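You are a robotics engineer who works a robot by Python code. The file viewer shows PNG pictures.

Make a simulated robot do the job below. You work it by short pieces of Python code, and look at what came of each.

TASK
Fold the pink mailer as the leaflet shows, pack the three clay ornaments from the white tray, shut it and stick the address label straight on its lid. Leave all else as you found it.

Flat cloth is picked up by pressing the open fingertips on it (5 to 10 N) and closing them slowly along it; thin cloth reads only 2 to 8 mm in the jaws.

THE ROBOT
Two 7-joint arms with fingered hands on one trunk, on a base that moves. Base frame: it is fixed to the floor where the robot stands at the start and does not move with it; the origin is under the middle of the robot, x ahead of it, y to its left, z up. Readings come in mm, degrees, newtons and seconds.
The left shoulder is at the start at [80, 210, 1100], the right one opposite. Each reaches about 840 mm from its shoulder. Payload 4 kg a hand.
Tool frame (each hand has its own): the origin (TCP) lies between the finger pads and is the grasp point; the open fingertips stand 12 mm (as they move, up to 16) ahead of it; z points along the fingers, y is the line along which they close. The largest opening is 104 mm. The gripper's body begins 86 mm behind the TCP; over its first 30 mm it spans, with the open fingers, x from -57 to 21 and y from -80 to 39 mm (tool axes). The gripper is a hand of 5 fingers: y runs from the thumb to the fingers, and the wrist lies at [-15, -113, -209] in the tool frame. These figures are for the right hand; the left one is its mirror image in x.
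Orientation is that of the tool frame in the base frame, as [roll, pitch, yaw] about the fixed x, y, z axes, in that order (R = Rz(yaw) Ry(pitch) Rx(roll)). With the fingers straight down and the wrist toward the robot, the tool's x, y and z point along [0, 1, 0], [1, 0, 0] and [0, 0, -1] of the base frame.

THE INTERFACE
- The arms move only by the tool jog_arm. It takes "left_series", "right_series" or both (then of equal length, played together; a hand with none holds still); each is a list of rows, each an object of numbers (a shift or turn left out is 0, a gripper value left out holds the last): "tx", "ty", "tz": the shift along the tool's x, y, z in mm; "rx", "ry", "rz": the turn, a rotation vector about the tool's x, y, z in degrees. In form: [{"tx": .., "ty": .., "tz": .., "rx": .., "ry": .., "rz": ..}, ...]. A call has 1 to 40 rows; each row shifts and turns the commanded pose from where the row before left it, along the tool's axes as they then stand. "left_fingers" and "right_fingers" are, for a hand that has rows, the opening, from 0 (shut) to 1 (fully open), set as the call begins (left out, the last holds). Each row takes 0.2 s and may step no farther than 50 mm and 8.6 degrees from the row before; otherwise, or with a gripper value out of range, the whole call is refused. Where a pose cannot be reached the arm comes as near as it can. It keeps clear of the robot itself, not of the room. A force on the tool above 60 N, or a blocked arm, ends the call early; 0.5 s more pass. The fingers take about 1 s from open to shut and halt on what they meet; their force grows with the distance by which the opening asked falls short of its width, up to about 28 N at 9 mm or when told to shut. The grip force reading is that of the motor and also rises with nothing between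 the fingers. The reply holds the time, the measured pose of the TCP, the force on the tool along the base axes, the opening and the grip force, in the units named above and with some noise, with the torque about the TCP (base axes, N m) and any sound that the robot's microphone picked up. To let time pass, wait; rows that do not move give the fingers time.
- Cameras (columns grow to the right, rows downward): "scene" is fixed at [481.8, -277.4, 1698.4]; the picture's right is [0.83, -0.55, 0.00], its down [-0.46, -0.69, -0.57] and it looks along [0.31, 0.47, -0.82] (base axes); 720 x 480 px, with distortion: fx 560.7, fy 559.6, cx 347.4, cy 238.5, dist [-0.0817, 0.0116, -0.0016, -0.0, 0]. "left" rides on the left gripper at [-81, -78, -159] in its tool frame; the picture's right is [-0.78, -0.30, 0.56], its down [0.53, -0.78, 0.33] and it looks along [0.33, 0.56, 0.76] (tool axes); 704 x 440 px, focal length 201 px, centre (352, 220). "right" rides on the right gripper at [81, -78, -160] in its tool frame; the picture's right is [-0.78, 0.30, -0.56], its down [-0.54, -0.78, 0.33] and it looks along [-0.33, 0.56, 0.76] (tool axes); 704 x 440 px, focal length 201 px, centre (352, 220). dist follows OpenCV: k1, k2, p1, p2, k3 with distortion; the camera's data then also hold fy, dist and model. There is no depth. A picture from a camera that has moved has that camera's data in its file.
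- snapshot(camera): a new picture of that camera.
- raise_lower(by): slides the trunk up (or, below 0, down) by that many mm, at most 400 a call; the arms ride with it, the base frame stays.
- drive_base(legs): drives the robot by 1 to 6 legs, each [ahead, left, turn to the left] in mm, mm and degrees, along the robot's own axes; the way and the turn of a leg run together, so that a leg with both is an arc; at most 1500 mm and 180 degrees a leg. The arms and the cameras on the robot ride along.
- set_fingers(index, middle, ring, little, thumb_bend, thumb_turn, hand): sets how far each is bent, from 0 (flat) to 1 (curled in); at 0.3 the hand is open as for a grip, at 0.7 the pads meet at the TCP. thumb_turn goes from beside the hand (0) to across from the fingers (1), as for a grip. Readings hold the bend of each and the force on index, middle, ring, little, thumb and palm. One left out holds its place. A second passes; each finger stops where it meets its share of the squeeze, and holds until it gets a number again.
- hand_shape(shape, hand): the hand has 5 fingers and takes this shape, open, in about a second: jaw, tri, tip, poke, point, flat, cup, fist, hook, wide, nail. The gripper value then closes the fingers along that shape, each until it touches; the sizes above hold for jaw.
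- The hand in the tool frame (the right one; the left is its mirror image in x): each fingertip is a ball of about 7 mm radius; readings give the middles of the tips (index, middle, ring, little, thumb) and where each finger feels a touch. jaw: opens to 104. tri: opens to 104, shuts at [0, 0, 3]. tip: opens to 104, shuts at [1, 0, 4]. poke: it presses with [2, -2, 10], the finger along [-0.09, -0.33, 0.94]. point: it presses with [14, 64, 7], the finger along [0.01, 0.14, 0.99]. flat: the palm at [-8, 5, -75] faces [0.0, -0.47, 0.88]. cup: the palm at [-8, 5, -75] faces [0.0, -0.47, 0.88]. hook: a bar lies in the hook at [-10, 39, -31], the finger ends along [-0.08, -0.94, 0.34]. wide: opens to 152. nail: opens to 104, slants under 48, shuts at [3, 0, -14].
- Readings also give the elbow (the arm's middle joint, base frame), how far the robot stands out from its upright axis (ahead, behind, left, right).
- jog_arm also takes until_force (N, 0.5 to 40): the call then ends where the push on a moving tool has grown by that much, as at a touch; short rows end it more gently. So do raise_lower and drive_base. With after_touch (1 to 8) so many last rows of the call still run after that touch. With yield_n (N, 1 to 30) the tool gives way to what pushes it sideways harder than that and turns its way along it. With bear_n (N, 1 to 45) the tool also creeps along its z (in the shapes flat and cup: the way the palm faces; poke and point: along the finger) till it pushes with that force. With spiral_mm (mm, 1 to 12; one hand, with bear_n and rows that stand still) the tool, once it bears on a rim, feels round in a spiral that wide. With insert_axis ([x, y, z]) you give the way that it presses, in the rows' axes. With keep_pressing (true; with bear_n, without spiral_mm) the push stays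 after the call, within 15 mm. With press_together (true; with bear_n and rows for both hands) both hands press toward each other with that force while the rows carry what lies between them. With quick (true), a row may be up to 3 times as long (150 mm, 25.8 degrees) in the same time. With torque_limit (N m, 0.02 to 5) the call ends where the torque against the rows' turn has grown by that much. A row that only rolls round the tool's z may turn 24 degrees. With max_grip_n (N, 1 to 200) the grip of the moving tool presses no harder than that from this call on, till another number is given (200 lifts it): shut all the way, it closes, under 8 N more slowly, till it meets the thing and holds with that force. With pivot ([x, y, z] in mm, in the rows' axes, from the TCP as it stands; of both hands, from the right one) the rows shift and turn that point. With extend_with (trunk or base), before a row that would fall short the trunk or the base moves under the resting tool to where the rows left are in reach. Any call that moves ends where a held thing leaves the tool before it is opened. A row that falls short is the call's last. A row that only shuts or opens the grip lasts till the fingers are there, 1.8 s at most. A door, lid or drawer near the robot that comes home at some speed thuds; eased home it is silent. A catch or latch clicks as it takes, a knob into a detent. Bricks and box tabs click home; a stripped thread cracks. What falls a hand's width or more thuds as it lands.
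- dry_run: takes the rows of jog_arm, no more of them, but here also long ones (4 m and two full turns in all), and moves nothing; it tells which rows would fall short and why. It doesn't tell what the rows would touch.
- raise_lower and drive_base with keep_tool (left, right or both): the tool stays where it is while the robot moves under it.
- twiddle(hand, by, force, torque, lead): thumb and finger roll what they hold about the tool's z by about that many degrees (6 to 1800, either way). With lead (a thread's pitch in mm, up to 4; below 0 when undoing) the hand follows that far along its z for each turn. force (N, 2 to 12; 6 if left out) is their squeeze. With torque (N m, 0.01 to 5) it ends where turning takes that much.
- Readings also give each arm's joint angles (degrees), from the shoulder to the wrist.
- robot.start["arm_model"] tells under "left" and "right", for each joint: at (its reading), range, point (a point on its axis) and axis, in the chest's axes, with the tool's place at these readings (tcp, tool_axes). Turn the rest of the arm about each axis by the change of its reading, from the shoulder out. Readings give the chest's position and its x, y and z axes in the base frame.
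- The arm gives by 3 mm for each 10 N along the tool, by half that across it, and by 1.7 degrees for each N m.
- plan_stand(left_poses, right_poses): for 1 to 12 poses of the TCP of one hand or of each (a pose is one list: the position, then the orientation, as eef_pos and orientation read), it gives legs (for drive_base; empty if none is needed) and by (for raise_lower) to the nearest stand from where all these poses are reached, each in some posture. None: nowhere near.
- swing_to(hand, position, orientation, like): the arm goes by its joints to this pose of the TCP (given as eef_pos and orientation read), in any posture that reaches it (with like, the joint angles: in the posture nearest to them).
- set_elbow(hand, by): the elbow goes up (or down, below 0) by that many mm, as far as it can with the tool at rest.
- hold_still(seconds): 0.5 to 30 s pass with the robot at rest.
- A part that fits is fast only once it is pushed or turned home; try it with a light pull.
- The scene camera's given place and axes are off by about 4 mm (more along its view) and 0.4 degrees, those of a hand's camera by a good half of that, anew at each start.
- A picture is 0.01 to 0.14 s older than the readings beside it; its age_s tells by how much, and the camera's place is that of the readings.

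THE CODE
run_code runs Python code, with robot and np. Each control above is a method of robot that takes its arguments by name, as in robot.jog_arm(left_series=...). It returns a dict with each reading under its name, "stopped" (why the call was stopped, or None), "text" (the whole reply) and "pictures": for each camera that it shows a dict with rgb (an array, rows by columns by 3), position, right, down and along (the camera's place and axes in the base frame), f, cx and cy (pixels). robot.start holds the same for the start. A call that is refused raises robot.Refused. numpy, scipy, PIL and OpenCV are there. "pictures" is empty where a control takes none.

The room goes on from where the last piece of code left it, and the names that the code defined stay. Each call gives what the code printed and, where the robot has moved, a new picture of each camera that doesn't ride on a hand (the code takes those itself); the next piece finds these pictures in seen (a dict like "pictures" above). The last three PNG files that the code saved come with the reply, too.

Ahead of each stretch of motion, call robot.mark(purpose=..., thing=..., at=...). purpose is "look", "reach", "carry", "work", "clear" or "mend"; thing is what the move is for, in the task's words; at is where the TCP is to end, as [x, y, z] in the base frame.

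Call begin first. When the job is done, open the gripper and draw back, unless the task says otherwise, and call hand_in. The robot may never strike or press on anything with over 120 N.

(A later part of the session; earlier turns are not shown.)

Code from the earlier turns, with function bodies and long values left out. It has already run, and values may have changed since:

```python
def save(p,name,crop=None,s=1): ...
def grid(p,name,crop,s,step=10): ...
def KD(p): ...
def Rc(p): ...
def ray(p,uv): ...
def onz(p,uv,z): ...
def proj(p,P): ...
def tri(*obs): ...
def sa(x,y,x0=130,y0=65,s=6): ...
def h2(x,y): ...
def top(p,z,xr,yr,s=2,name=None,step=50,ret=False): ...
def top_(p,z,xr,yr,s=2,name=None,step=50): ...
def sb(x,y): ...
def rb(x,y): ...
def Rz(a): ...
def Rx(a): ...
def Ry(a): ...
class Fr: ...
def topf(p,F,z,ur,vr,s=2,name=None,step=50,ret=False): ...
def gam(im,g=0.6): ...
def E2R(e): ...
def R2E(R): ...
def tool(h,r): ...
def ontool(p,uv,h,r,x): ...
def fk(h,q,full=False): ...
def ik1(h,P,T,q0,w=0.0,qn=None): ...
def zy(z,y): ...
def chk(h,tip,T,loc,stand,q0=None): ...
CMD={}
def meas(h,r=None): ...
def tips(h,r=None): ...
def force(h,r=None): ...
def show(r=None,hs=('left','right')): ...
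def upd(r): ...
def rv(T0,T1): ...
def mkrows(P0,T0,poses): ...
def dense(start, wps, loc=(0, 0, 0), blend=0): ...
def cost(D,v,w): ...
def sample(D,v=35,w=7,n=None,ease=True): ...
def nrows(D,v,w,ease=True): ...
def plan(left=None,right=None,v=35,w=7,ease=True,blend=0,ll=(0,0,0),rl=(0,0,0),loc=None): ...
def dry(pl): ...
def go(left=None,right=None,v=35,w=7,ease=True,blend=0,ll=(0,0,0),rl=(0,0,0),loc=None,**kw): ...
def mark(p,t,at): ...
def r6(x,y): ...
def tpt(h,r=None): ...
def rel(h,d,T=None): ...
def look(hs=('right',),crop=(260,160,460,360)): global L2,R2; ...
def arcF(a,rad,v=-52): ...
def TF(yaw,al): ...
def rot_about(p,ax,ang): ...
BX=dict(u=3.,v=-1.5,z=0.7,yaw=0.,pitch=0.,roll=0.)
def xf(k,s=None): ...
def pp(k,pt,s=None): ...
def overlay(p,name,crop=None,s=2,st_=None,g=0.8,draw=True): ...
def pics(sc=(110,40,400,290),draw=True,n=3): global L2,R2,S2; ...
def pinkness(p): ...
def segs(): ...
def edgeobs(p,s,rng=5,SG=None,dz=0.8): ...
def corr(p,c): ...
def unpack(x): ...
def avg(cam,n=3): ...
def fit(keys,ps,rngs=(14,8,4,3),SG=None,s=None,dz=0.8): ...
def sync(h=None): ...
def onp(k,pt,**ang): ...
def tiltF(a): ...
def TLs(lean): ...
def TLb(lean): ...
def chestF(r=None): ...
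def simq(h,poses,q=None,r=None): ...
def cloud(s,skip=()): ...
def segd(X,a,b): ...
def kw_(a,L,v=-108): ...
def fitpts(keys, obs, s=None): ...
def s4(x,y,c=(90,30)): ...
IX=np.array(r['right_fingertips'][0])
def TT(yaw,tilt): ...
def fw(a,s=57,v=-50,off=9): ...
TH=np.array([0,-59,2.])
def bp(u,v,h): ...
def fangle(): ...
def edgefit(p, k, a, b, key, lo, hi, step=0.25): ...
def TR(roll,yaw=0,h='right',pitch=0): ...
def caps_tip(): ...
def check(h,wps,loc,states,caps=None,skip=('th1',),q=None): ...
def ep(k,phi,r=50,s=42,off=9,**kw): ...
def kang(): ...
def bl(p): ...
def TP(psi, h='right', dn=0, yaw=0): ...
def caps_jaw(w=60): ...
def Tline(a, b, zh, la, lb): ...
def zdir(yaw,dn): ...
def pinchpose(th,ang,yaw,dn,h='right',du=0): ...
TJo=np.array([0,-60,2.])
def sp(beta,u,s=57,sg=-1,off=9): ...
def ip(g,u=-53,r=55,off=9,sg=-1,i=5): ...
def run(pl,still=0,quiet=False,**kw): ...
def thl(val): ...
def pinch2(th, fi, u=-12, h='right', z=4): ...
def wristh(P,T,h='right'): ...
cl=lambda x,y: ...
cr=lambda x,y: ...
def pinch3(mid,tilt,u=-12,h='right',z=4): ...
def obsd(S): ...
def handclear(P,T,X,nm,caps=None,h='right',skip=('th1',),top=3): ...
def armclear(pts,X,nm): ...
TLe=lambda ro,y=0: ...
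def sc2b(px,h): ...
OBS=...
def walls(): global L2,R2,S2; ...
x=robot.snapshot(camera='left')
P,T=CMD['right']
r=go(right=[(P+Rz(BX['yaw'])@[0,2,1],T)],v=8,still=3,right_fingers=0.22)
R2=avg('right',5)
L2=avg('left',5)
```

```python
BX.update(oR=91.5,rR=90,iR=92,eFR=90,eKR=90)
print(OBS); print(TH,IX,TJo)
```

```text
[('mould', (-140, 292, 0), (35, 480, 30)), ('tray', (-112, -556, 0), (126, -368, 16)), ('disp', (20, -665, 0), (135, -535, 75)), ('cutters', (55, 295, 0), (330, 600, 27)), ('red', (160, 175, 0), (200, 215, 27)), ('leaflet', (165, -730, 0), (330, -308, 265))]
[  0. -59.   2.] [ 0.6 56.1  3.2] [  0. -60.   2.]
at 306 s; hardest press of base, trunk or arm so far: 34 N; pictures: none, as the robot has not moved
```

```python
BX0=dict(BX); BX0.update(K=88,F=89,eFL=80,eKL=78)
g_loc=bl(CMD['right'][0]); Tg=Rz(-BX['yaw'])@CMD['right'][1]; print(g_loc)
BX.update(BX0); BX.update(u=-78,v=-40,yaw=30)
# right arm: carry, then floor press
q=check('right',[(bp(*g_loc),Rz(BX['yaw'])@Tg),(bp(-8,-108,95),TT(90,10)),(bp(-8,-35,60),TT(90,12)),(bp(-8,-25,13),TT(90,12))],(0,0,0),[{}]*4,caps=caps_jaw(19),skip=())
def lf(beta,g,r,u=-12,off=8.5):
    g1=min(g,90); g2=max(g-90,0)
    return onp('iL',(u,189.5+r,-off),oL=beta,rL=g1,iL=g2),dict(oL=beta,rL=g1,iL=g2)
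D=52; w=D/2; FI=np.array([0,w,6.5])
seq=[(0,0,58,80),(20,0,56,80),(45,0,48,76),(70,0,38,68),(92,0,32,62),(92,20,30,58),(92,45,28,52),(92,70,27,44),(91,90,27,36),(91,115,28,30),(91,135,30,25)]
W=[];St=[]
for b,g,r_,t in seq:
    p,s=lf(b,g,r_); T=TT(-90,t); W.append((p,T)); St.append(s)
    print(b,g,'fingers',bl(p).round(0),'thumb',bl(p-T@np.array([0,D,0])).round(0),'wrist',wristh(p-T@FI,T,'left'))
q=check('left',[(bp(-12,290,60),TT(-90,70)),(bp(-12,275,-12),TT(-90,80))]+W,FI,[{},{}]+St,caps=caps_jaw(w),skip=('ix1','mi1','ri1'))
BX.update(BX0)
```

```text
[ -10.  -111.4   40. ]
[ -31. -141.   40.] [   6.   76.  -23.   22.   64. -113. -106.] e0 | li1-iR 4 ri1-iR 7 mi1-iR 7 | wr-wR 31, wh-wR 58
[ -31. -138.   95.] [   7.   83.  -31.   18.   77. -115. -103.] e4 | th1-oR 13 mi1-rR 19 ix1-rR 19 | wr-wR 46, wh-leaflet 55
[-67. -74.  60.] [   6.   70.  -32.   38.   81. -111.  -91.] e0 | th3-rR 23 b2-wR 27 kn-lid 27 | wr-wR 21, wh-wR 31
[-72. -66.  13.] [   6.   66.  -33.   37.   80. -107.  -95.] e0 | th1-floor -4 th1-tab -4 ix1-floor 3 | wh-wR 8, wr-wR 19
0 0 fingers [-12. 248.  -8.] thumb [-12. 257. -59.] wrist [-317.  381. -107.]
20 0 fingers [-12. 240.  38.] thumb [-12. 249. -13.] wrist [-314.  374.  -61.]
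45 0 fingers [-12. 207.  83.] thumb [-12. 220.  32.] wrist [-300.  351.    0.]
70 0 fingers [-12. 160. 106.] thumb [-12. 180.  57.] wrist [-281.  318.   57.]
92 0 fingers [-12. 118. 110.] thumb [-12. 142.  64.] wrist [-262.  285.   88.]
92 20 fingers [-12. 105. 108.] thumb [-12. 132.  64.] wrist [-256.  274.  104.]
92 45 fingers [-12.  91. 101.] thumb [-12. 123.  60.] wrist [-249.  262.  124.]
92 70 fingers [-12.  81.  89.] thumb [-12. 119.  53.] wrist [-241.  248.  148.]
91 90 fingers [-12.  78.  79.] thumb [-12. 120.  48.] wrist [-234.  236.  171.]
91 115 fingers [-12.  76.  66.] thumb [-12. 121.  40.] wrist [-228.  225.  183.]
91 135 fingers [-12.  78.  55.] thumb [-12. 125.  33.] wrist [-223.  217.  192.]
[-233.  205.   60.] [  71.    6.  -20.   86.  111. -110.  -82.] e0 | th1-iL 44 th2-iL 66 ri1-tab 75 | wr-tab 109, wh-tab 126
[-226.  192.  -12.] [  67.    6.  -22.   64.  114. -113. -103.] e0 | ix2-iL 29 mi2-iL 29 li1-iL 31 | wr-tab 95, wh-tab 111
[-212.  168.   -8.] [  64.    4.  -24.   66.  115. -108. -103.] e0 | ix2-iL 2 mi2-iL 2 li1-iL 4 | wr-tab 82, wh-tab 98
[-209.  162.   38.] [  64.    2.  -24.   77.  116. -104.  -95.] e0 | ix2-iL 3 mi2-iL 3 li1-iL 7 | wr-tab 78, wh-tab 94
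[-192.  133.   83.] [ 62.   1. -27.  90. 114. -95. -87.] e0 | ix2-iL 4 mi2-iL 4 ri2-iL 7 | wr-tab 67, wh-tab 81
[-168.   93.  106.] [ 57.   3. -31.  99. 106. -84. -79.] e0 | ix2-iL 10 mi2-iL 10 ri2-iL 13 | wr-tab 70, wh-tab 74
[-147.   56.  110.] [ 53.   7. -35. 103.  99. -75. -74.] e0 | th1-eFL 14 ix2-iL 15 mi2-iL 15 | wh-mould 70, wr-tab 72
[-141.   45.  108.] [ 51.   9. -37. 104.  94. -72. -69.] e0 | th1-eFL 5 ix2-iL 19 mi2-iL 19 | wh-mould 73, wr-tab 78
[-134.   33.  101.] [ 49.  12. -39. 106.  88. -71. -63.] e0 | th1-eFL -3 th2-eFL 17 li1-iL 20 | wh-mould 81, wr-tab 86
[-129.   24.   89.] [ 47.  16. -41. 107.  80. -71. -54.] e0 | th1-eFL -6 th2-eFL 10 li1-iL 18 | wr-wL 74, wh-mould 96
[-127.   22.   79.] [ 45.  22. -43. 108.  73. -73. -46.] e0 | th1-eFL -3 th2-eFL 8 li1-iL 16 | wr-wL 65, wh-wL 107
[-127.   20.   66.] [ 44.  25. -44. 108.  68. -75. -41.] e0 | th1-eFL -3 th2-eFL 6 li1-iL 12 | wr-wL 58, wh-wL 96
[-128.   22.   55.] [ 43.  27. -45. 108.  65. -77. -37.] e0 | th1-eFL -1 th2-eFL 8 li1-iL 8 | wr-wL 53, wh-wL 88
at 306 s; hardest press of base, trunk or arm so far: 34 N; pictures: none, as the robot has not moved
```

```python
NEW=dict(u=-92,v=-12,yaw=22)
BX.update(BX0); BX.update(NEW)
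q=check('right',[(bp(*g_loc),Rz(BX['yaw'])@Tg),(bp(-10,-108,92),TT(90,14)),(bp(-12,-35,62),TT(90,14)),(bp(-12,-20,13),TT(90,12))],(0,0,0),[{}]*4,caps=caps_jaw(12),skip=())
U=-22
seq=[(0,0,60,77),(20,0,57,77),(45,0,48,74),(70,0,38,68),(92,0,32,62),(92,20,30,58),(92,45,28,52),(91.5,70,26,44),(91,90,26,36),(90.5,115,27,30),(90.5,135,31,25)]
W=[];St=[]
for b,g,r_,t in seq:
    p,s=lf(b,g,r_,U); T=TT(-90,t); W.append((p,T)); St.append(s)
    print(b,g,'fingers',bl(p).round(0),'thumb',bl(p-T@np.array([0,D,0])).round(0),'wrist',wristh(p-T@FI,T,'left'))
q=check('left',[(bp(U,285,60),TT(-90,70)),(bp(U,278,-12),TT(-90,77))]+W,FI,[{},{}]+St,caps=caps_jaw(w),skip=('ix1','mi1','ri1'))
print('table edge in blank u at v=245:',(-154.3-BX['u']+np.sin(np.radians(22))*245)/np.cos(np.radians(22)))
BX.update(BX0)
```

```text
[ -60. -119.   40.] [   8.   64.  -20.   46.   65. -113.  -88.] e0 | li1-iR -2 ri1-iR 0 mi1-iR 0 | wr-wR 31, wh-wR 58
[ -61. -116.   92.] [  10.   69.  -21.   43.   76. -115.  -85.] e0 | th1-oR 8 ix1-rR 14 mi1-rR 14 | wr-wR 48, wh-wR 90
[-90. -49.  62.] [   5.   61.  -22.   54.   75. -109.  -78.] e0 | th3-rR 24 b2-wR 31 kn-lid 31 | wr-wR 24, wh-wR 34
[-96. -35.  13.] [   4.   56.  -25.   54.   72. -105.  -81.] e0 | th1-tab -1 th1-floor 0 mi1-floor 3 | wh-wR 11, wr-wR 23
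0 0 fingers [-22. 249.  -8.] thumb [-22. 261. -58.] wrist [-282.  440.  -95.]
20 0 fingers [-22. 241.  39.] thumb [-22. 253. -12.] wrist [-279.  433.  -48.]
45 0 fingers [-22. 207.  83.] thumb [-22. 221.  33.] wrist [-268.  405.    9.]
70 0 fingers [-22. 160. 106.] thumb [-22. 180.  57.] wrist [-253.  367.   57.]
92 0 fingers [-22. 118. 110.] thumb [-22. 142.  64.] wrist [-238.  331.   88.]
92 20 fingers [-22. 105. 108.] thumb [-22. 132.  64.] wrist [-234.  320.  104.]
92 45 fingers [-22.  91. 101.] thumb [-22. 123.  60.] wrist [-228.  307.  124.]
91.5 70 fingers [-22.  83.  89.] thumb [-22. 120.  53.] wrist [-223.  294.  148.]
91 90 fingers [-22.  79.  79.] thumb [-22. 121.  48.] wrist [-218.  280.  171.]
90.5 115 fingers [-22.  78.  67.] thumb [-22. 123.  41.] wrist [-213.  269.  184.]
90.5 135 fingers [-22.  78.  55.] thumb [-22. 125.  33.] wrist [-209.  259.  191.]
[-219.  244.   60.] [  66.   19.  -21.   71.  115. -114.  -83.] e0 | th1-iL 39 li1-mould 53 th2-iL 61 | wr-tab 71, wh-tab 79
[-217.  238.  -12.] [  72.   22.  -39.   50.  122. -115. -103.] e0 | li1-tab 21 li2-tab 28 ri1-tab 29 | wr-tab 64, wh-tab 73
[-206.  211.   -8.] [  71.   19.  -40.   55.  122. -111. -103.] e0 | ix2-iL 3 mi2-iL 4 li1-iL 5 | wr-tab 54, wh-tab 63
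[-203.  204.   39.] [  72.   17.  -39.   66.  123. -107.  -94.] e0 | ix2-iL 3 mi2-iL 4 li1-iL 7 | wr-tab 51, wh-tab 60
[-190.  172.   83.] [ 71.  15. -40.  80. 121. -99. -85.] e0 | ix2-iL 3 mi2-iL 3 ri2-iL 6 | wr-tab 45, wh-tab 49
[-172.  128.  106.] [ 68.  15. -43.  89. 116. -90. -79.] e0 | ix2-iL 10 mi2-iL 10 ri2-iL 13 | wr-mould 48, wh-tab 49
[-156.   89.  110.] [ 64.  17. -46.  95. 110. -82. -75.] e0 | th1-eFL 15 ix2-iL 15 mi2-iL 15 | wh-mould 49, wr-mould 52
[-152.   77.  108.] [ 63.  19. -47.  97. 106. -79. -71.] e0 | th1-eFL 5 ix2-iL 18 mi2-iL 19 | wh-mould 54, wr-mould 59
[-147.   64.  101.] [ 61.  22. -49.  99. 101. -77. -67.] e0 | th1-eFL -3 th2-eFL 17 li1-iL 19 | wh-mould 63, wr-mould 70
[-144.   57.   89.] [ 60.  26. -51. 101.  95. -76. -60.] e0 | th1-eFL -4 th2-eFL 11 li1-iL 18 | wh-mould 79, wr-wL 81
[-142.   53.   79.] [ 58.  30. -53. 103.  89. -76. -53.] e0 | th1-eFL -2 th2-eFL 9 li1-iL 16 | wr-wL 72, wh-mould 96
[-142.   52.   67.] [ 56.  34. -55. 103.  85. -77. -49.] e0 | th1-eFL -1 th2-eFL 8 li1-iL 12 | wr-wL 66, wh-wL 102
[-142.   52.   55.] [ 55.  36. -56. 103.  81. -78. -46.] e0 | th1-eFL 0 li1-iL 7 th2-eFL 9 | wr-wL 60, wh-wL 93
table edge in blank u at v=245: 31.793710860799944
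at 306 s; hardest press of base, trunk or arm so far: 34 N; pictures: none, as the robot has not moved
```

```python
BX.update(BX0); sync('left')
P,T=CMD['left']
mark('clear','pink mailer: lift off the left ears while the right hand grips the finished wall',P+[-22,45,50])
pr=pinch3((-109.5,37),12,u=-10)
pl=plan(left=[(P+[-5,3,18],T),(P+[-22,45,50],T)],right=[pr],v=22,blend=8)
r=run(pl,left_fingers=0.6,right_fingers=0,max_grip_n=14,still=1)
print(bl(tips('right')).round(1))
S2=avg('scene',3); L2=avg('left',3); R2=avg('right',3)
fit(['u','v','yaw','K'],[S2,L2,R2],(8,4,3))
print('F',edgefit(L2,'F',(-140.5,20,0),(-140.5,100,0),'F',82,100),edgefit(R2,'F',(-140.5,-100,0),(-140.5,-20,0),'F',82,100))
overlay(S2,'s.png',(100,40,300,260),5,g=1); overlay(L2,'l.png'); overlay(R2,'r.png')
```

```text
t 308.8 stopped: None | base [123.4, 329.2, 13.0] chest z 1096.4
  TEXT ['right_touch: [[6.2, 6.5, 3.2], [-11.4, 4.8, 2.1], -, [-41.8, 4.8, -13.7], [-0.2, -2.8, 2.9]]', "left joints allow a turn about the tool's z of: [100.0, -150.0]", "right joints allow a turn about the tool's z of: [120.0, -130.0]", 'hardest press of base, trunk or arm so far: 34 N']
  left P [-119.4  168.8  105.6] cmd-P [ 0.1 -1.1 -0.5] dang 0.3 F [0.7 0.2 0.1] w 64.3 ff [0.0, 0.0, 0.0, 0.0, 0.0, 0.0] 
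     q [54.4, 28.5, -30.6, 94.2, 84.7, -84.0, 21.3] idx [-82.2 163.6 103.2] thumb [-158.8  168.1  105.6]
  right P [-120.4  -91.8   40.1] cmd-P [0.4 0.1 0.8] dang 0.4 F [-0.5  0.  -0.1] w 8.5 ff [7.6, 2.1, 0.1, 1.1, 10.7, 0.1] 
     q [11.5, 41.8, -14.2, 83.7, 62.4, -106.4, -59.2] idx [-125.8  -79.7   38.8] thumb [-121.5  -98.7   36.2]
[[ -16.2  -98.6   38.8]
 [   1.1 -100.    38.8]
 [  17.   -99.3   43.2]
 [  31.3 -103.3   54.1]
 [ -11.2 -117.4   36.2]]
fit {'u': -94.3, 'v': 17.7, 'yaw': -8.1, 'K': 85.8} [65, 12, 31] rms 0.76
F (np.float64(14.530150614956568), np.float64(90.25)) (np.float64(4.578933316392923), np.float64(90.25))
at 309 s; hardest press of base, trunk or arm so far: 34 N; pictures: scene, s.png, l.png, r.png
```

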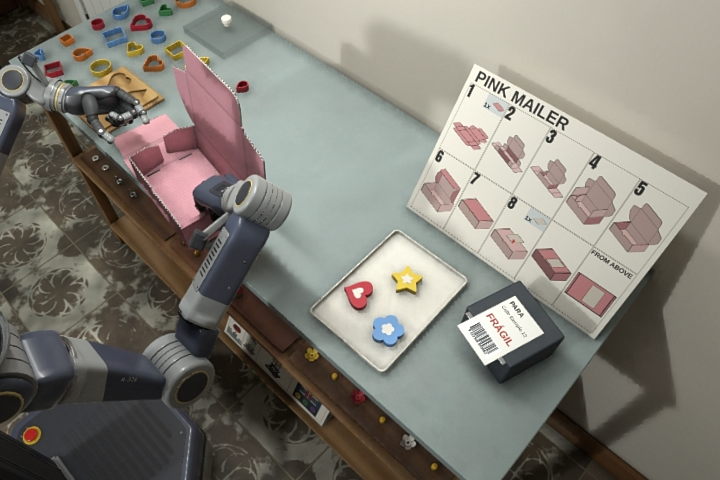

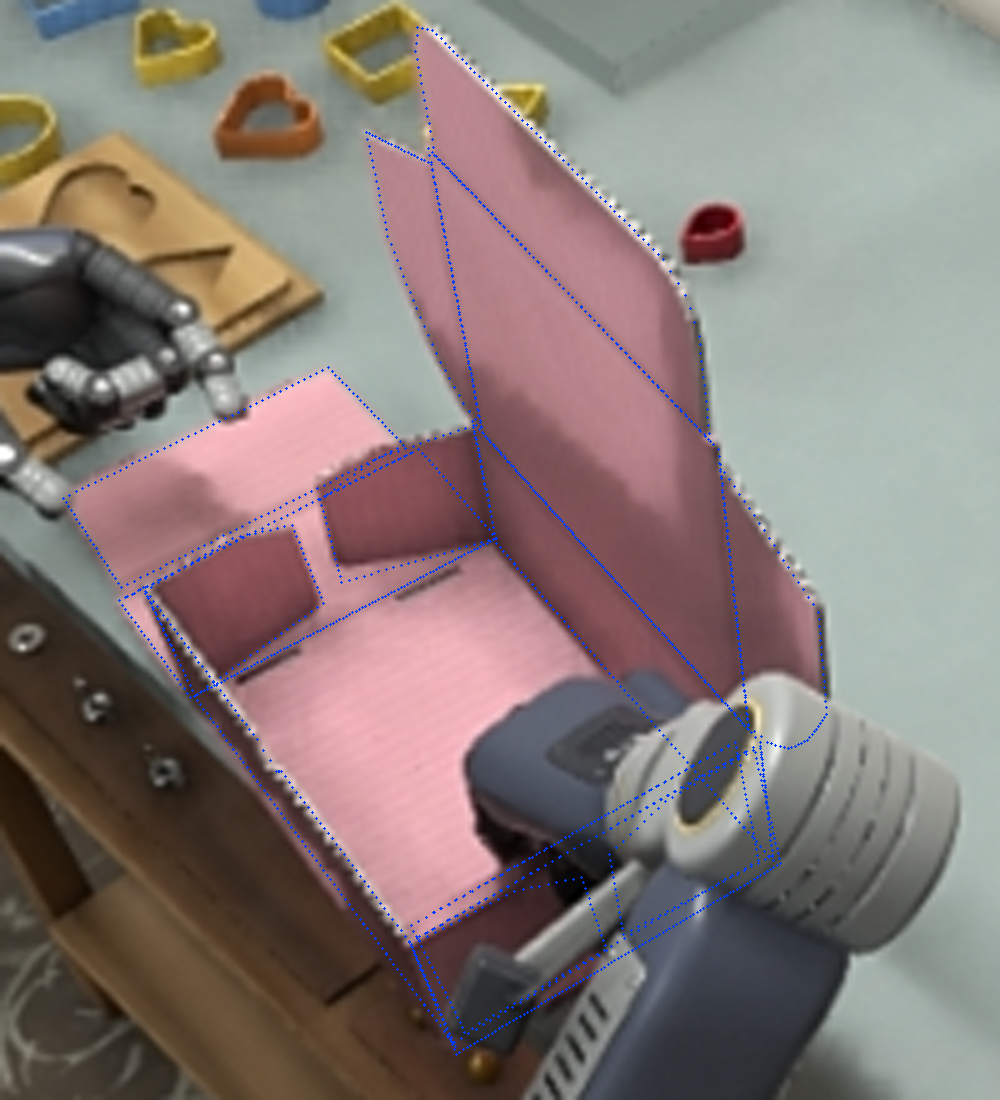

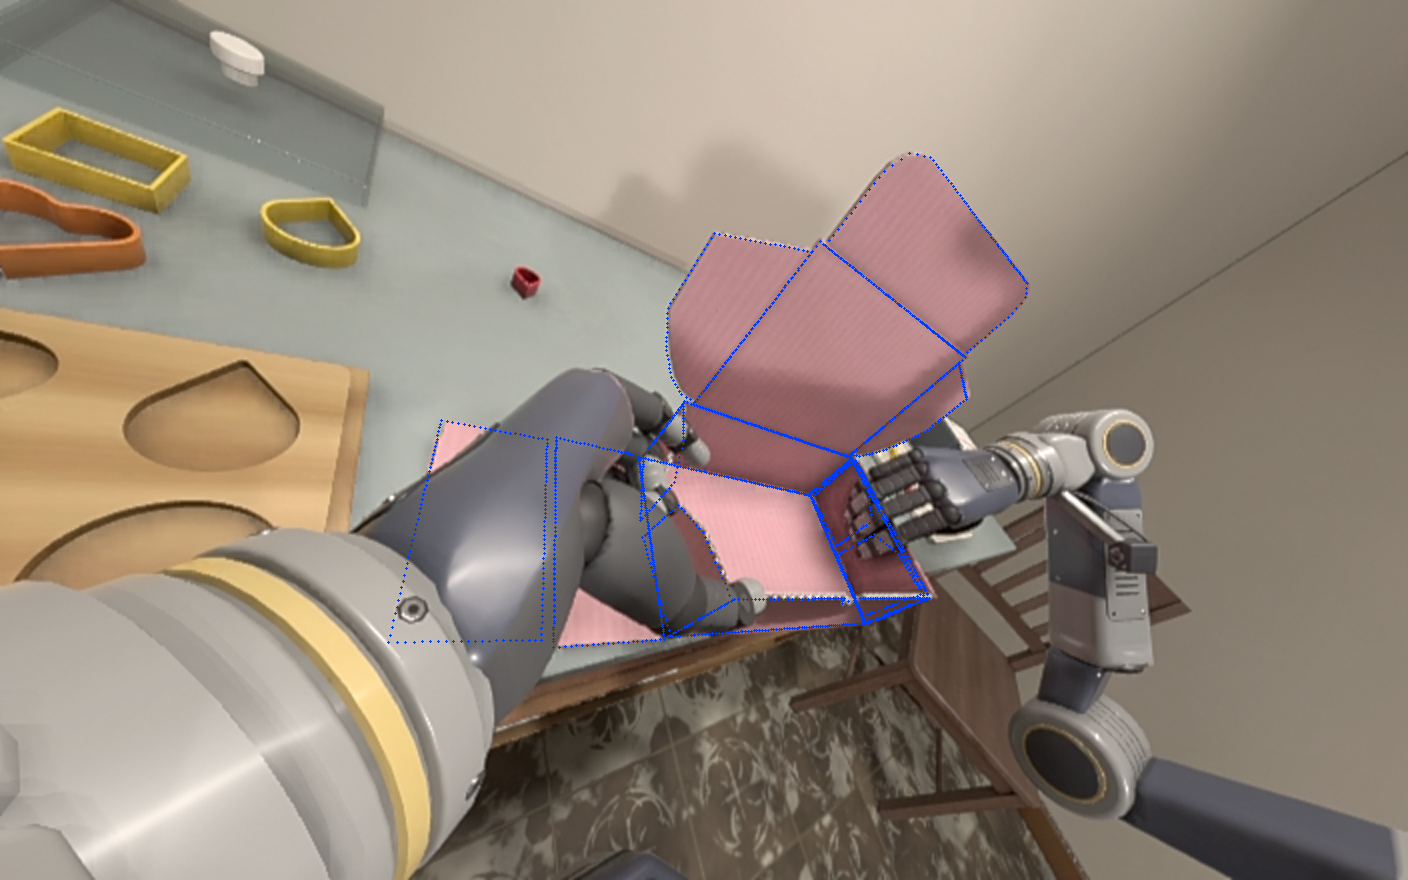

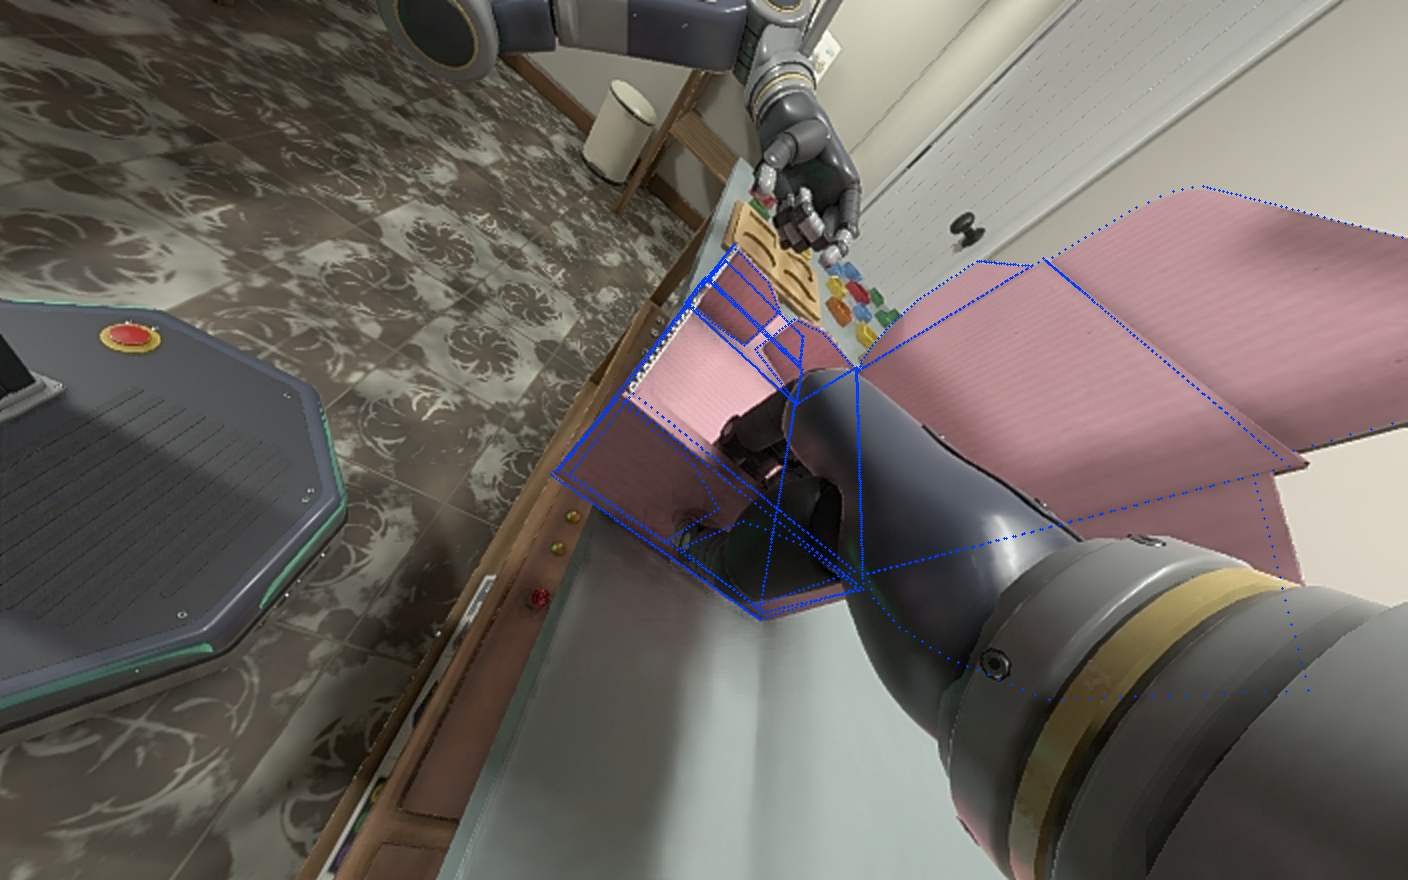

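```python
BX.update(F=90,eFL=80,eKL=73); BX0=dict(BX)
g_loc=bl(CMD['right'][0]); Tg=Rz(-BX['yaw'])@CMD['right'][1]
BX.update(NEW)
tgtR=(bp(*g_loc),Rz(BX['yaw']+2)@Tg)
TL=TT(-84,70); pL=bp(-24,292,70)-TL@FI
mark('carry','pink mailer: turn it so that the left flap overhangs the table edge',tgtR[0])
pl=plan(left=[(pL,TL)],right=[tgtR],v=25,w=6.5)
dry(pl); print(len(pl['left']))
BX.update(BX0)
```

```text
every row is in reach
left fingertips at the last pose, as now bent (base frame): [[445.0, 680.0, 904.0], [411.0, 733.0, 882.0], [417.0, 749.0, 882.0], [422.0, 763.0, 883.0], [427.0, 701.0, 832.0]]
right fingertips at the last pose, as now bent (base frame): [[674.0, 363.0, 860.0], [687.0, 374.0, 861.0], [698.0, 386.0, 864.0], [712.0, 393.0, 875.0], [691.0, 352.0, 858.0]]
15
at 309 s; hardest press of base, trunk or arm so far: 34 N; pictures: scene
```

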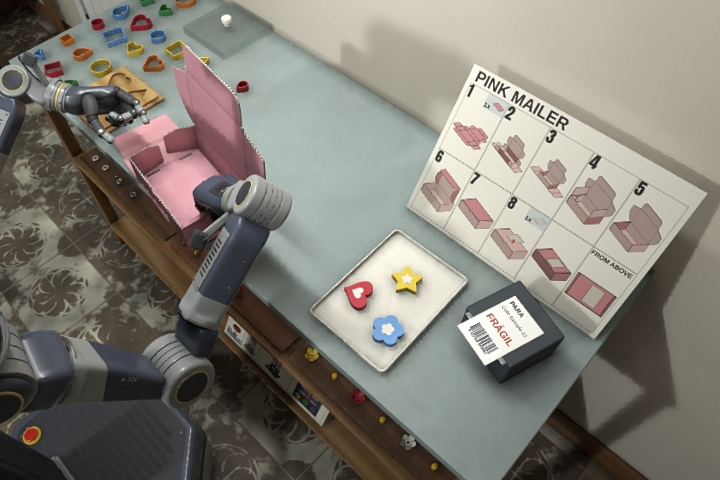

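```python
r=run(pl,max_grip_n=25)
if not r['stopped']:
    r=upd(robot.hand_shape(shape='jaw',hand='left'))
BX.update(NEW)
S2=avg('scene',3); L2=avg('left',3); R2=avg('right',3)
fit(['u','v','yaw'],[S2,L2,R2],(20,14,8,4,3))
overlay(S2,'s.png',(60,40,340,280),4,g=1); overlay(L2,'l.png'); overlay(R2,'r.png')
```

```text
t 312.3 stopped: None | base [123.4, 329.2, 13.0] chest z 1096.5
  TEXT ['right_touch: [[10.2, 3.9, 3.2], [-10.3, 3.4, 2.3], [-26.7, 3.5, -2.7], [-41.0, 4.8, -13.3], [0.9, -6.5, 2.6]]', "left joints allow a turn about the tool's z of: [90.0, -280.0]", "right joints allow a turn about the tool's z of: [160.0, -10.0]", 'hardest press of base, trunk or arm so far: 34 N']
  left P [-230.6  262.6   49.4] cmd-P [-0.   0.4 -1.6] dang 0.2 F [ 0.7 -1.2  0.3] w 64.3 ff [0.0, 0.1, 0.0, 0.0, 0.0, 0.0] 
     q [67.1, 14.6, -15.3, 78.6, 113.6, -112.2, -79.8] idx [-222.8  248.5   83.3] thumb [-235.6  272.    11.4]
  right P [ -60.  -118.4   42. ] cmd-P [ 0.7 -1.1 -1.1] dang 0.1 F [-0.4  0.4 -0.4] w 5.8 ff [15.6, 5.1, 1.2, 2.0, 23.9, 0.0] 
     q [9.7, 69.6, -29.4, 34.3, 77.2, -114.0, -98.0] idx [ -72.7 -116.9   40.7] thumb [ -56.6 -127.2   38.2]
fit {'u': -88.3, 'v': -9.3, 'yaw': 22.9} [37, 12, 27] rms 1.65
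at 313 s; hardest press of base, trunk or arm so far: 34 N; pictures: scene, s.png, l.png, r.png
```

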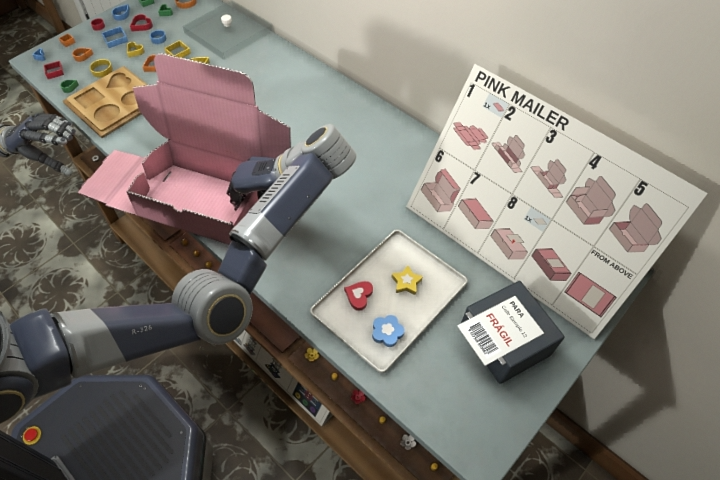

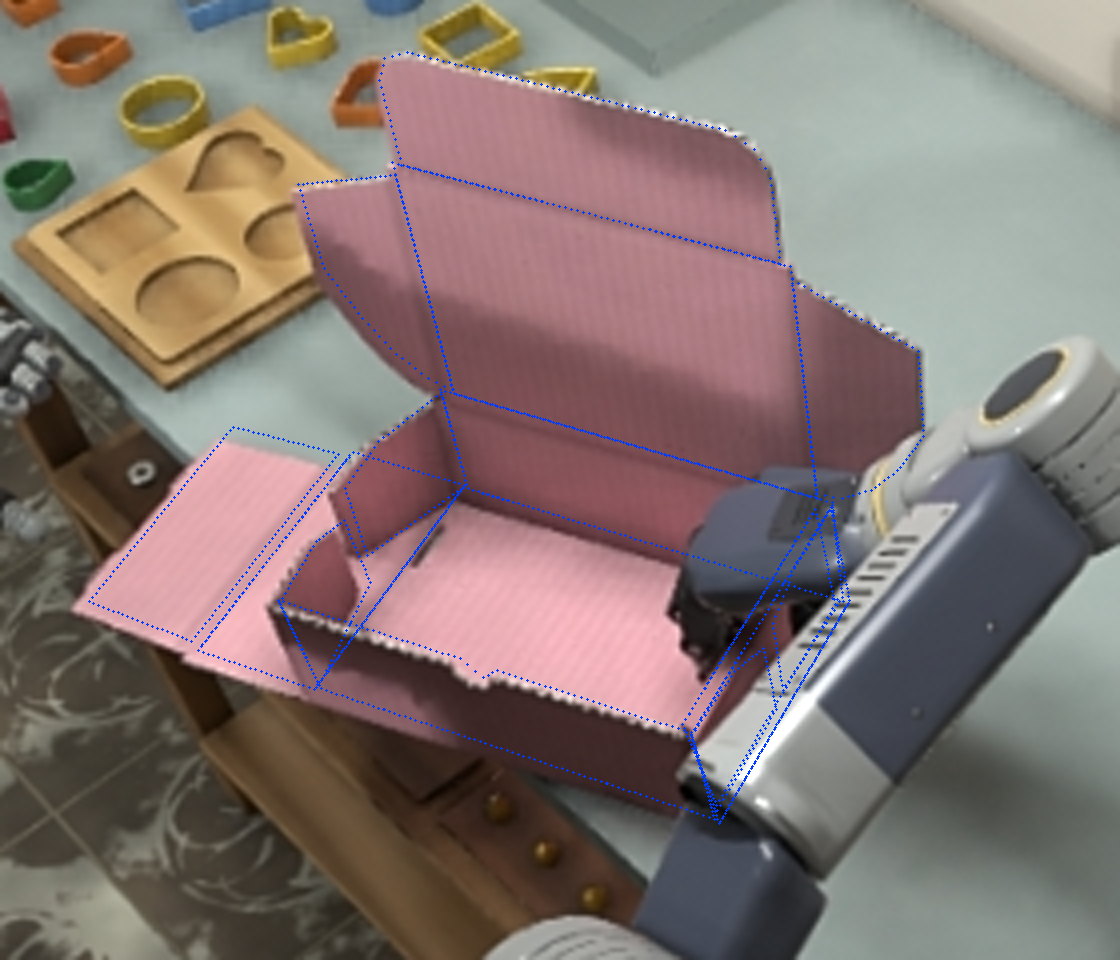

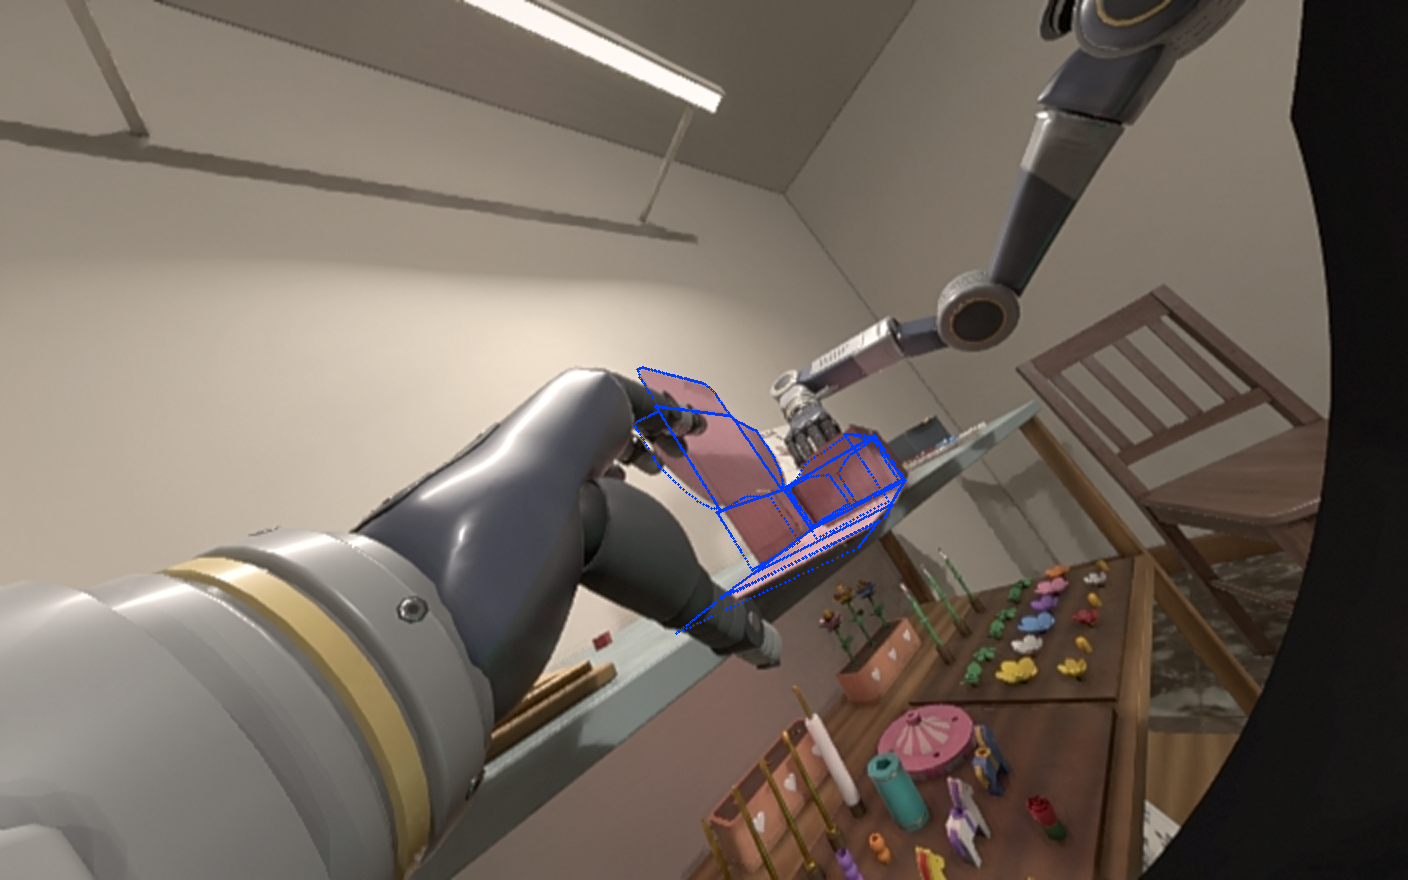

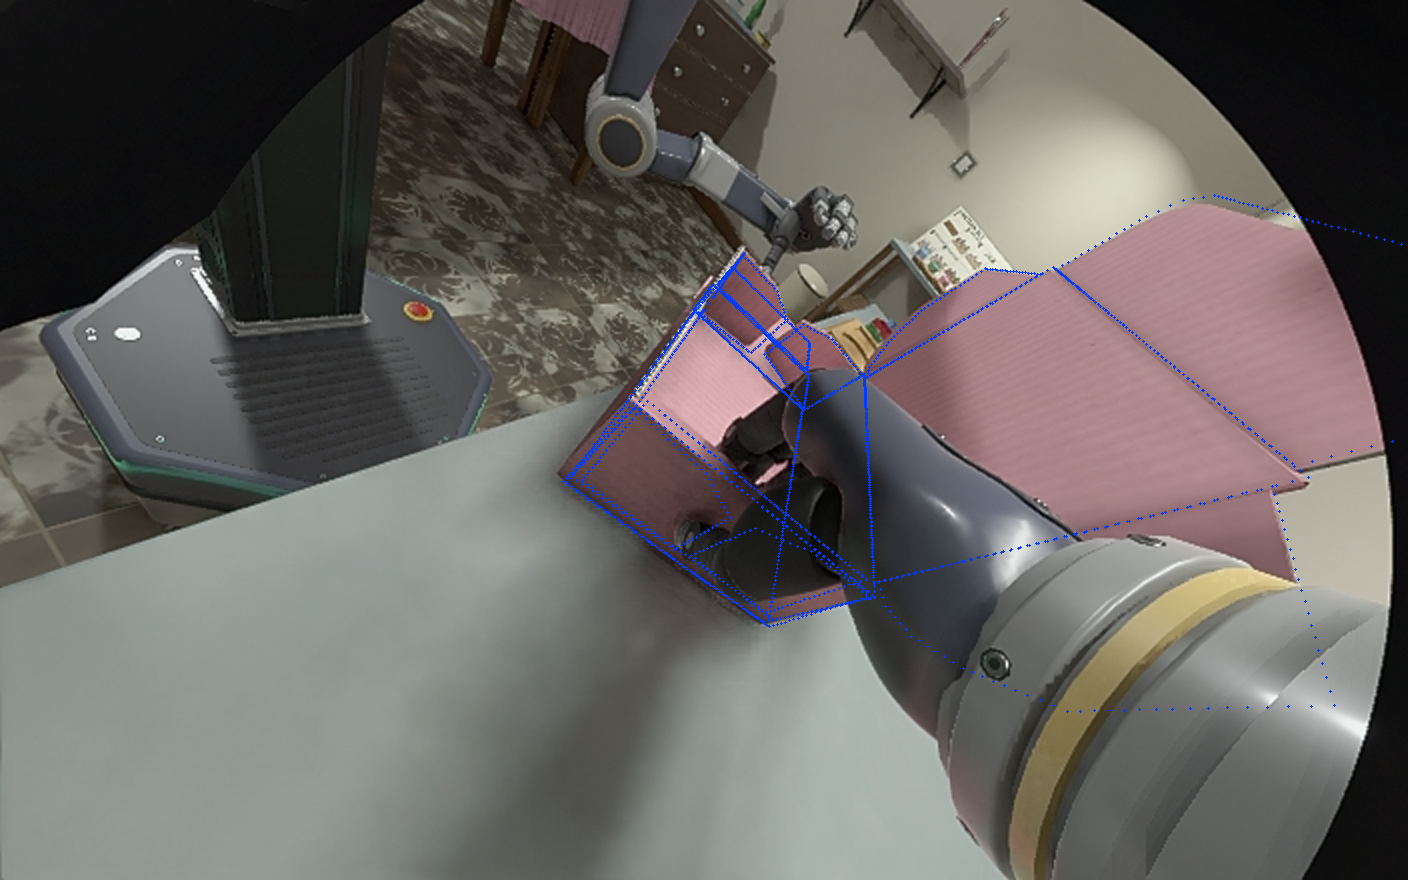

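```python
t=dict(BX); fit(['u','v','z','yaw','pitch','roll'],[S2,L2,R2],(14,8,4,3),s=t)
BX.update(u=t['u'],v=t['v'],yaw=t['yaw'])
overlay(S2,'s.png',(60,40,340,280),4,g=1,st_=t)
P,T=CMD['right']; print(bl(P),bl(tips('right')).round(0))
Wr=[(bp(-10,-109,70),TT(94,16)),(bp(-11,-103,96),TT(92,18)),(bp(-12,-55,78),TT(90,16)),(bp(-12,-22,35),TT(90,12)),(bp(-12,-20,18),TT(90,12))]
check('right',Wr,(0,0,0),[{}]*5,caps=caps_jaw(18),skip=())
pl=plan(right=Wr,v=32,blend=14); dry(pl); print(len(pl['right']))
```

```text
fit {'u': -97.5, 'v': -11.3, 'z': 2.5, 'yaw': 23.3, 'pitch': -2.7, 'roll': 0.4} [45, 20, 28] rms 0.72
[  -7.7 -114.5   40.9] [[ -13. -103.   40.]
 [   0. -102.   41.]
 [  18. -101.   45.]
 [  32. -100.   57.]
 [  -6. -122.   39.]]
[ -64. -115.   70.] [  10.   70.  -26.   36.   80. -115.  -93.] e0 | th1-oR 6 ix1-iR 6 mi1-rR 7 | wr-wR 42, wh-wR 78
[ -67. -110.   96.] [  11.   70.  -26.   40.   84. -115.  -87.] e0 | th1-oR 8 ix1-rR 25 mi1-rR 25 | wr-wR 51, wh-leaflet 87
[-87. -67.  78.] [   9.   64.  -27.   51.   83. -110.  -79.] e0 | th2-rR 18 th1-rR 20 th3-rR 29 | wr-wR 34, wh-wR 56
[-100.  -36.   35.] [   7.   59.  -31.   56.   78. -105.  -78.] e0 | th1-floor 17 th1-tab 18 th3-rR 21 | wh-wR 24, wr-wR 30
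[-101.  -34.   18.] [   7.   57.  -31.   55.   78. -103.  -80.] e0 | th1-tab 1 th1-floor 1 mi1-floor 7 | wh-wR 19, wr-wR 29
every row is in reach
right fingertips at the last pose, as now bent (base frame): [[618.0, 438.0, 837.0], [630.0, 446.0, 837.0], [644.0, 455.0, 841.0], [656.0, 463.0, 853.0], [633.0, 426.0, 835.0]]
7
at 313 s; hardest press of base, trunk or arm so far: 34 N; pictures: scene, s.png
```

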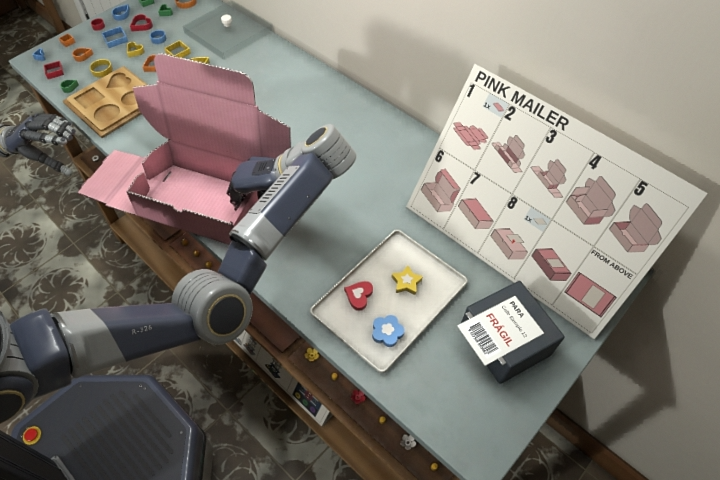

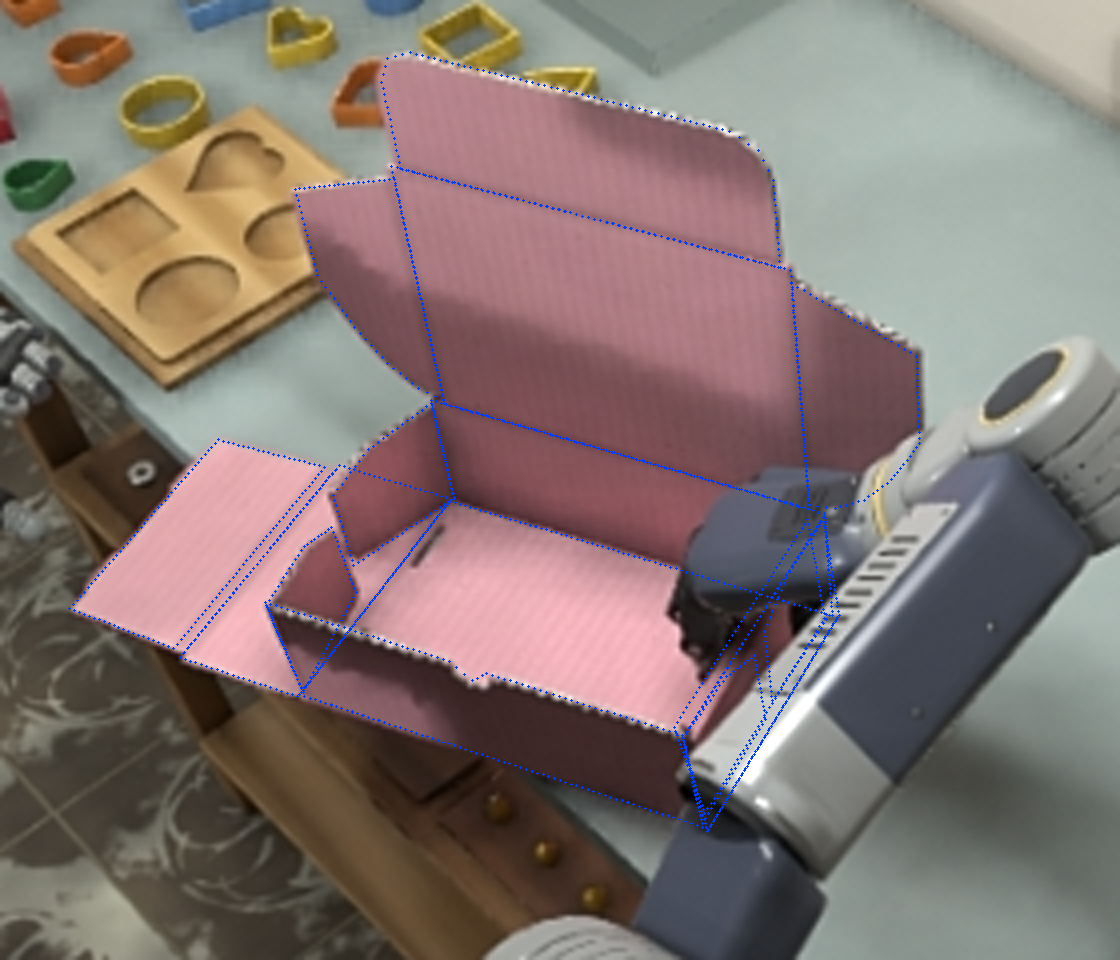

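```python
P,T=CMD['right']
TL=TT(-84,77)
mark('reach','pink mailer: hold its floor down and get under the left flap',bp(-12,-20,13))
W1=[(P+Rz(BX['yaw'])@[0,2,3],T),(bp(-9,-109,72),TT(94,16)),(bp(-11,-103,96),TT(92,18)),(bp(-12,-60,82),TT(90,16))]
pl=plan(right=W1,left=[(bp(-24,290,22)-TL@FI,TL)],v=24,blend=8)
for h in pl: pl[h]=[CMD[h]]+pl[h]
r=run(pl,right_fingers=0.27,left_fingers=0.35,quiet=True)
if not r['stopped']:
    r=go(right=[(bp(-12,-24,40),TT(90,12)),(bp(-12,-20,16),TT(90,11))],left=[(bp(-24,281,-13)-TL@FI,TL)],v=24,blend=10,right_fingers=0.06,quiet=True)
if not r['stopped']:
    r=run({'right':[CMD['right']]*4},bear_n=18,keep_pressing=True,quiet=True)
show(r)
S2=avg('scene',3); L2=avg('left',3); R2=avg('right',3)
fit(['u','v','yaw','K'],[S2,L2,R2],(14,8,4,3))
print(bl(tips('left')).round(0)); print(bl(tips('right')).round(0))
overlay(S2,'s.png',(60,40,340,280),4,g=1); overlay(L2,'l.png'); overlay(R2,'r.png')
```

```text
t 319.4 stopped: None | base [123.4, 329.3, 13.0] chest z 1095.5
  TEXT ['left_touch: [-, [10.9, 58.7, -32.6], -, -, -]', 'right_still pressing with: 18', 'right_touch: [[5.6, 10.6, 4.1], [-10.5, 9.8, 3.4], [-26.3, 8.2, 0.0], -, [0.9, -10.2, 1.2]]', "right joints allow a turn about the tool's z of: [250.0, -50.0]", 'hardest press of base, trunk or arm so far: 34 N']
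  left P [-238.1  247.4  -35.3] cmd-P [ 1.6  0.6 -1.6] dang 0.3 F [ 0.8 -1.2 -1. ] w 35.9 ff [0.0, 0.9, 0.0, 0.1, 0.0, 0.1] 
     q [75.4, 12.4, -28.6, 60.2, 114.6, -115.3, -100.2] idx [-239.   236.2  -11.8] thumb [-239.3  250.2  -60.8]
  right P [-97.7 -39.1  45.2] cmd-P [-1.8  1.7 -5.2] dang 0.0 F [ 4.8 -5.1 17.4] w 19.0 ff [11.9, 7.8, 2.9, 0.0, 25.1, 0.1] 
     q [10.7, 61.6, -38.4, 56.9, 84.8, -102.1, -76.7] idx [-109.9  -26.2   45.6] thumb [-92.9 -52.5  40.3]
fit {'u': -121.6, 'v': 38.5, 'yaw': 18.4, 'K': 83.7} [7, 8, 33] rms 0.87
[[-49. 225. -12.]
 [-32. 229. -12.]
 [-16. 235. -10.]
 [ -4. 249.  -5.]
 [-45. 238. -61.]]
[[ -9. -65.  46.]
 [  8. -64.  45.]
 [ 25. -67.  49.]
 [ 40. -66.  60.]
 [ -2. -95.  40.]]
at 319 s; hardest press of base, trunk or arm so far: 34 N; pictures: scene, s.png, l.png, r.png
```

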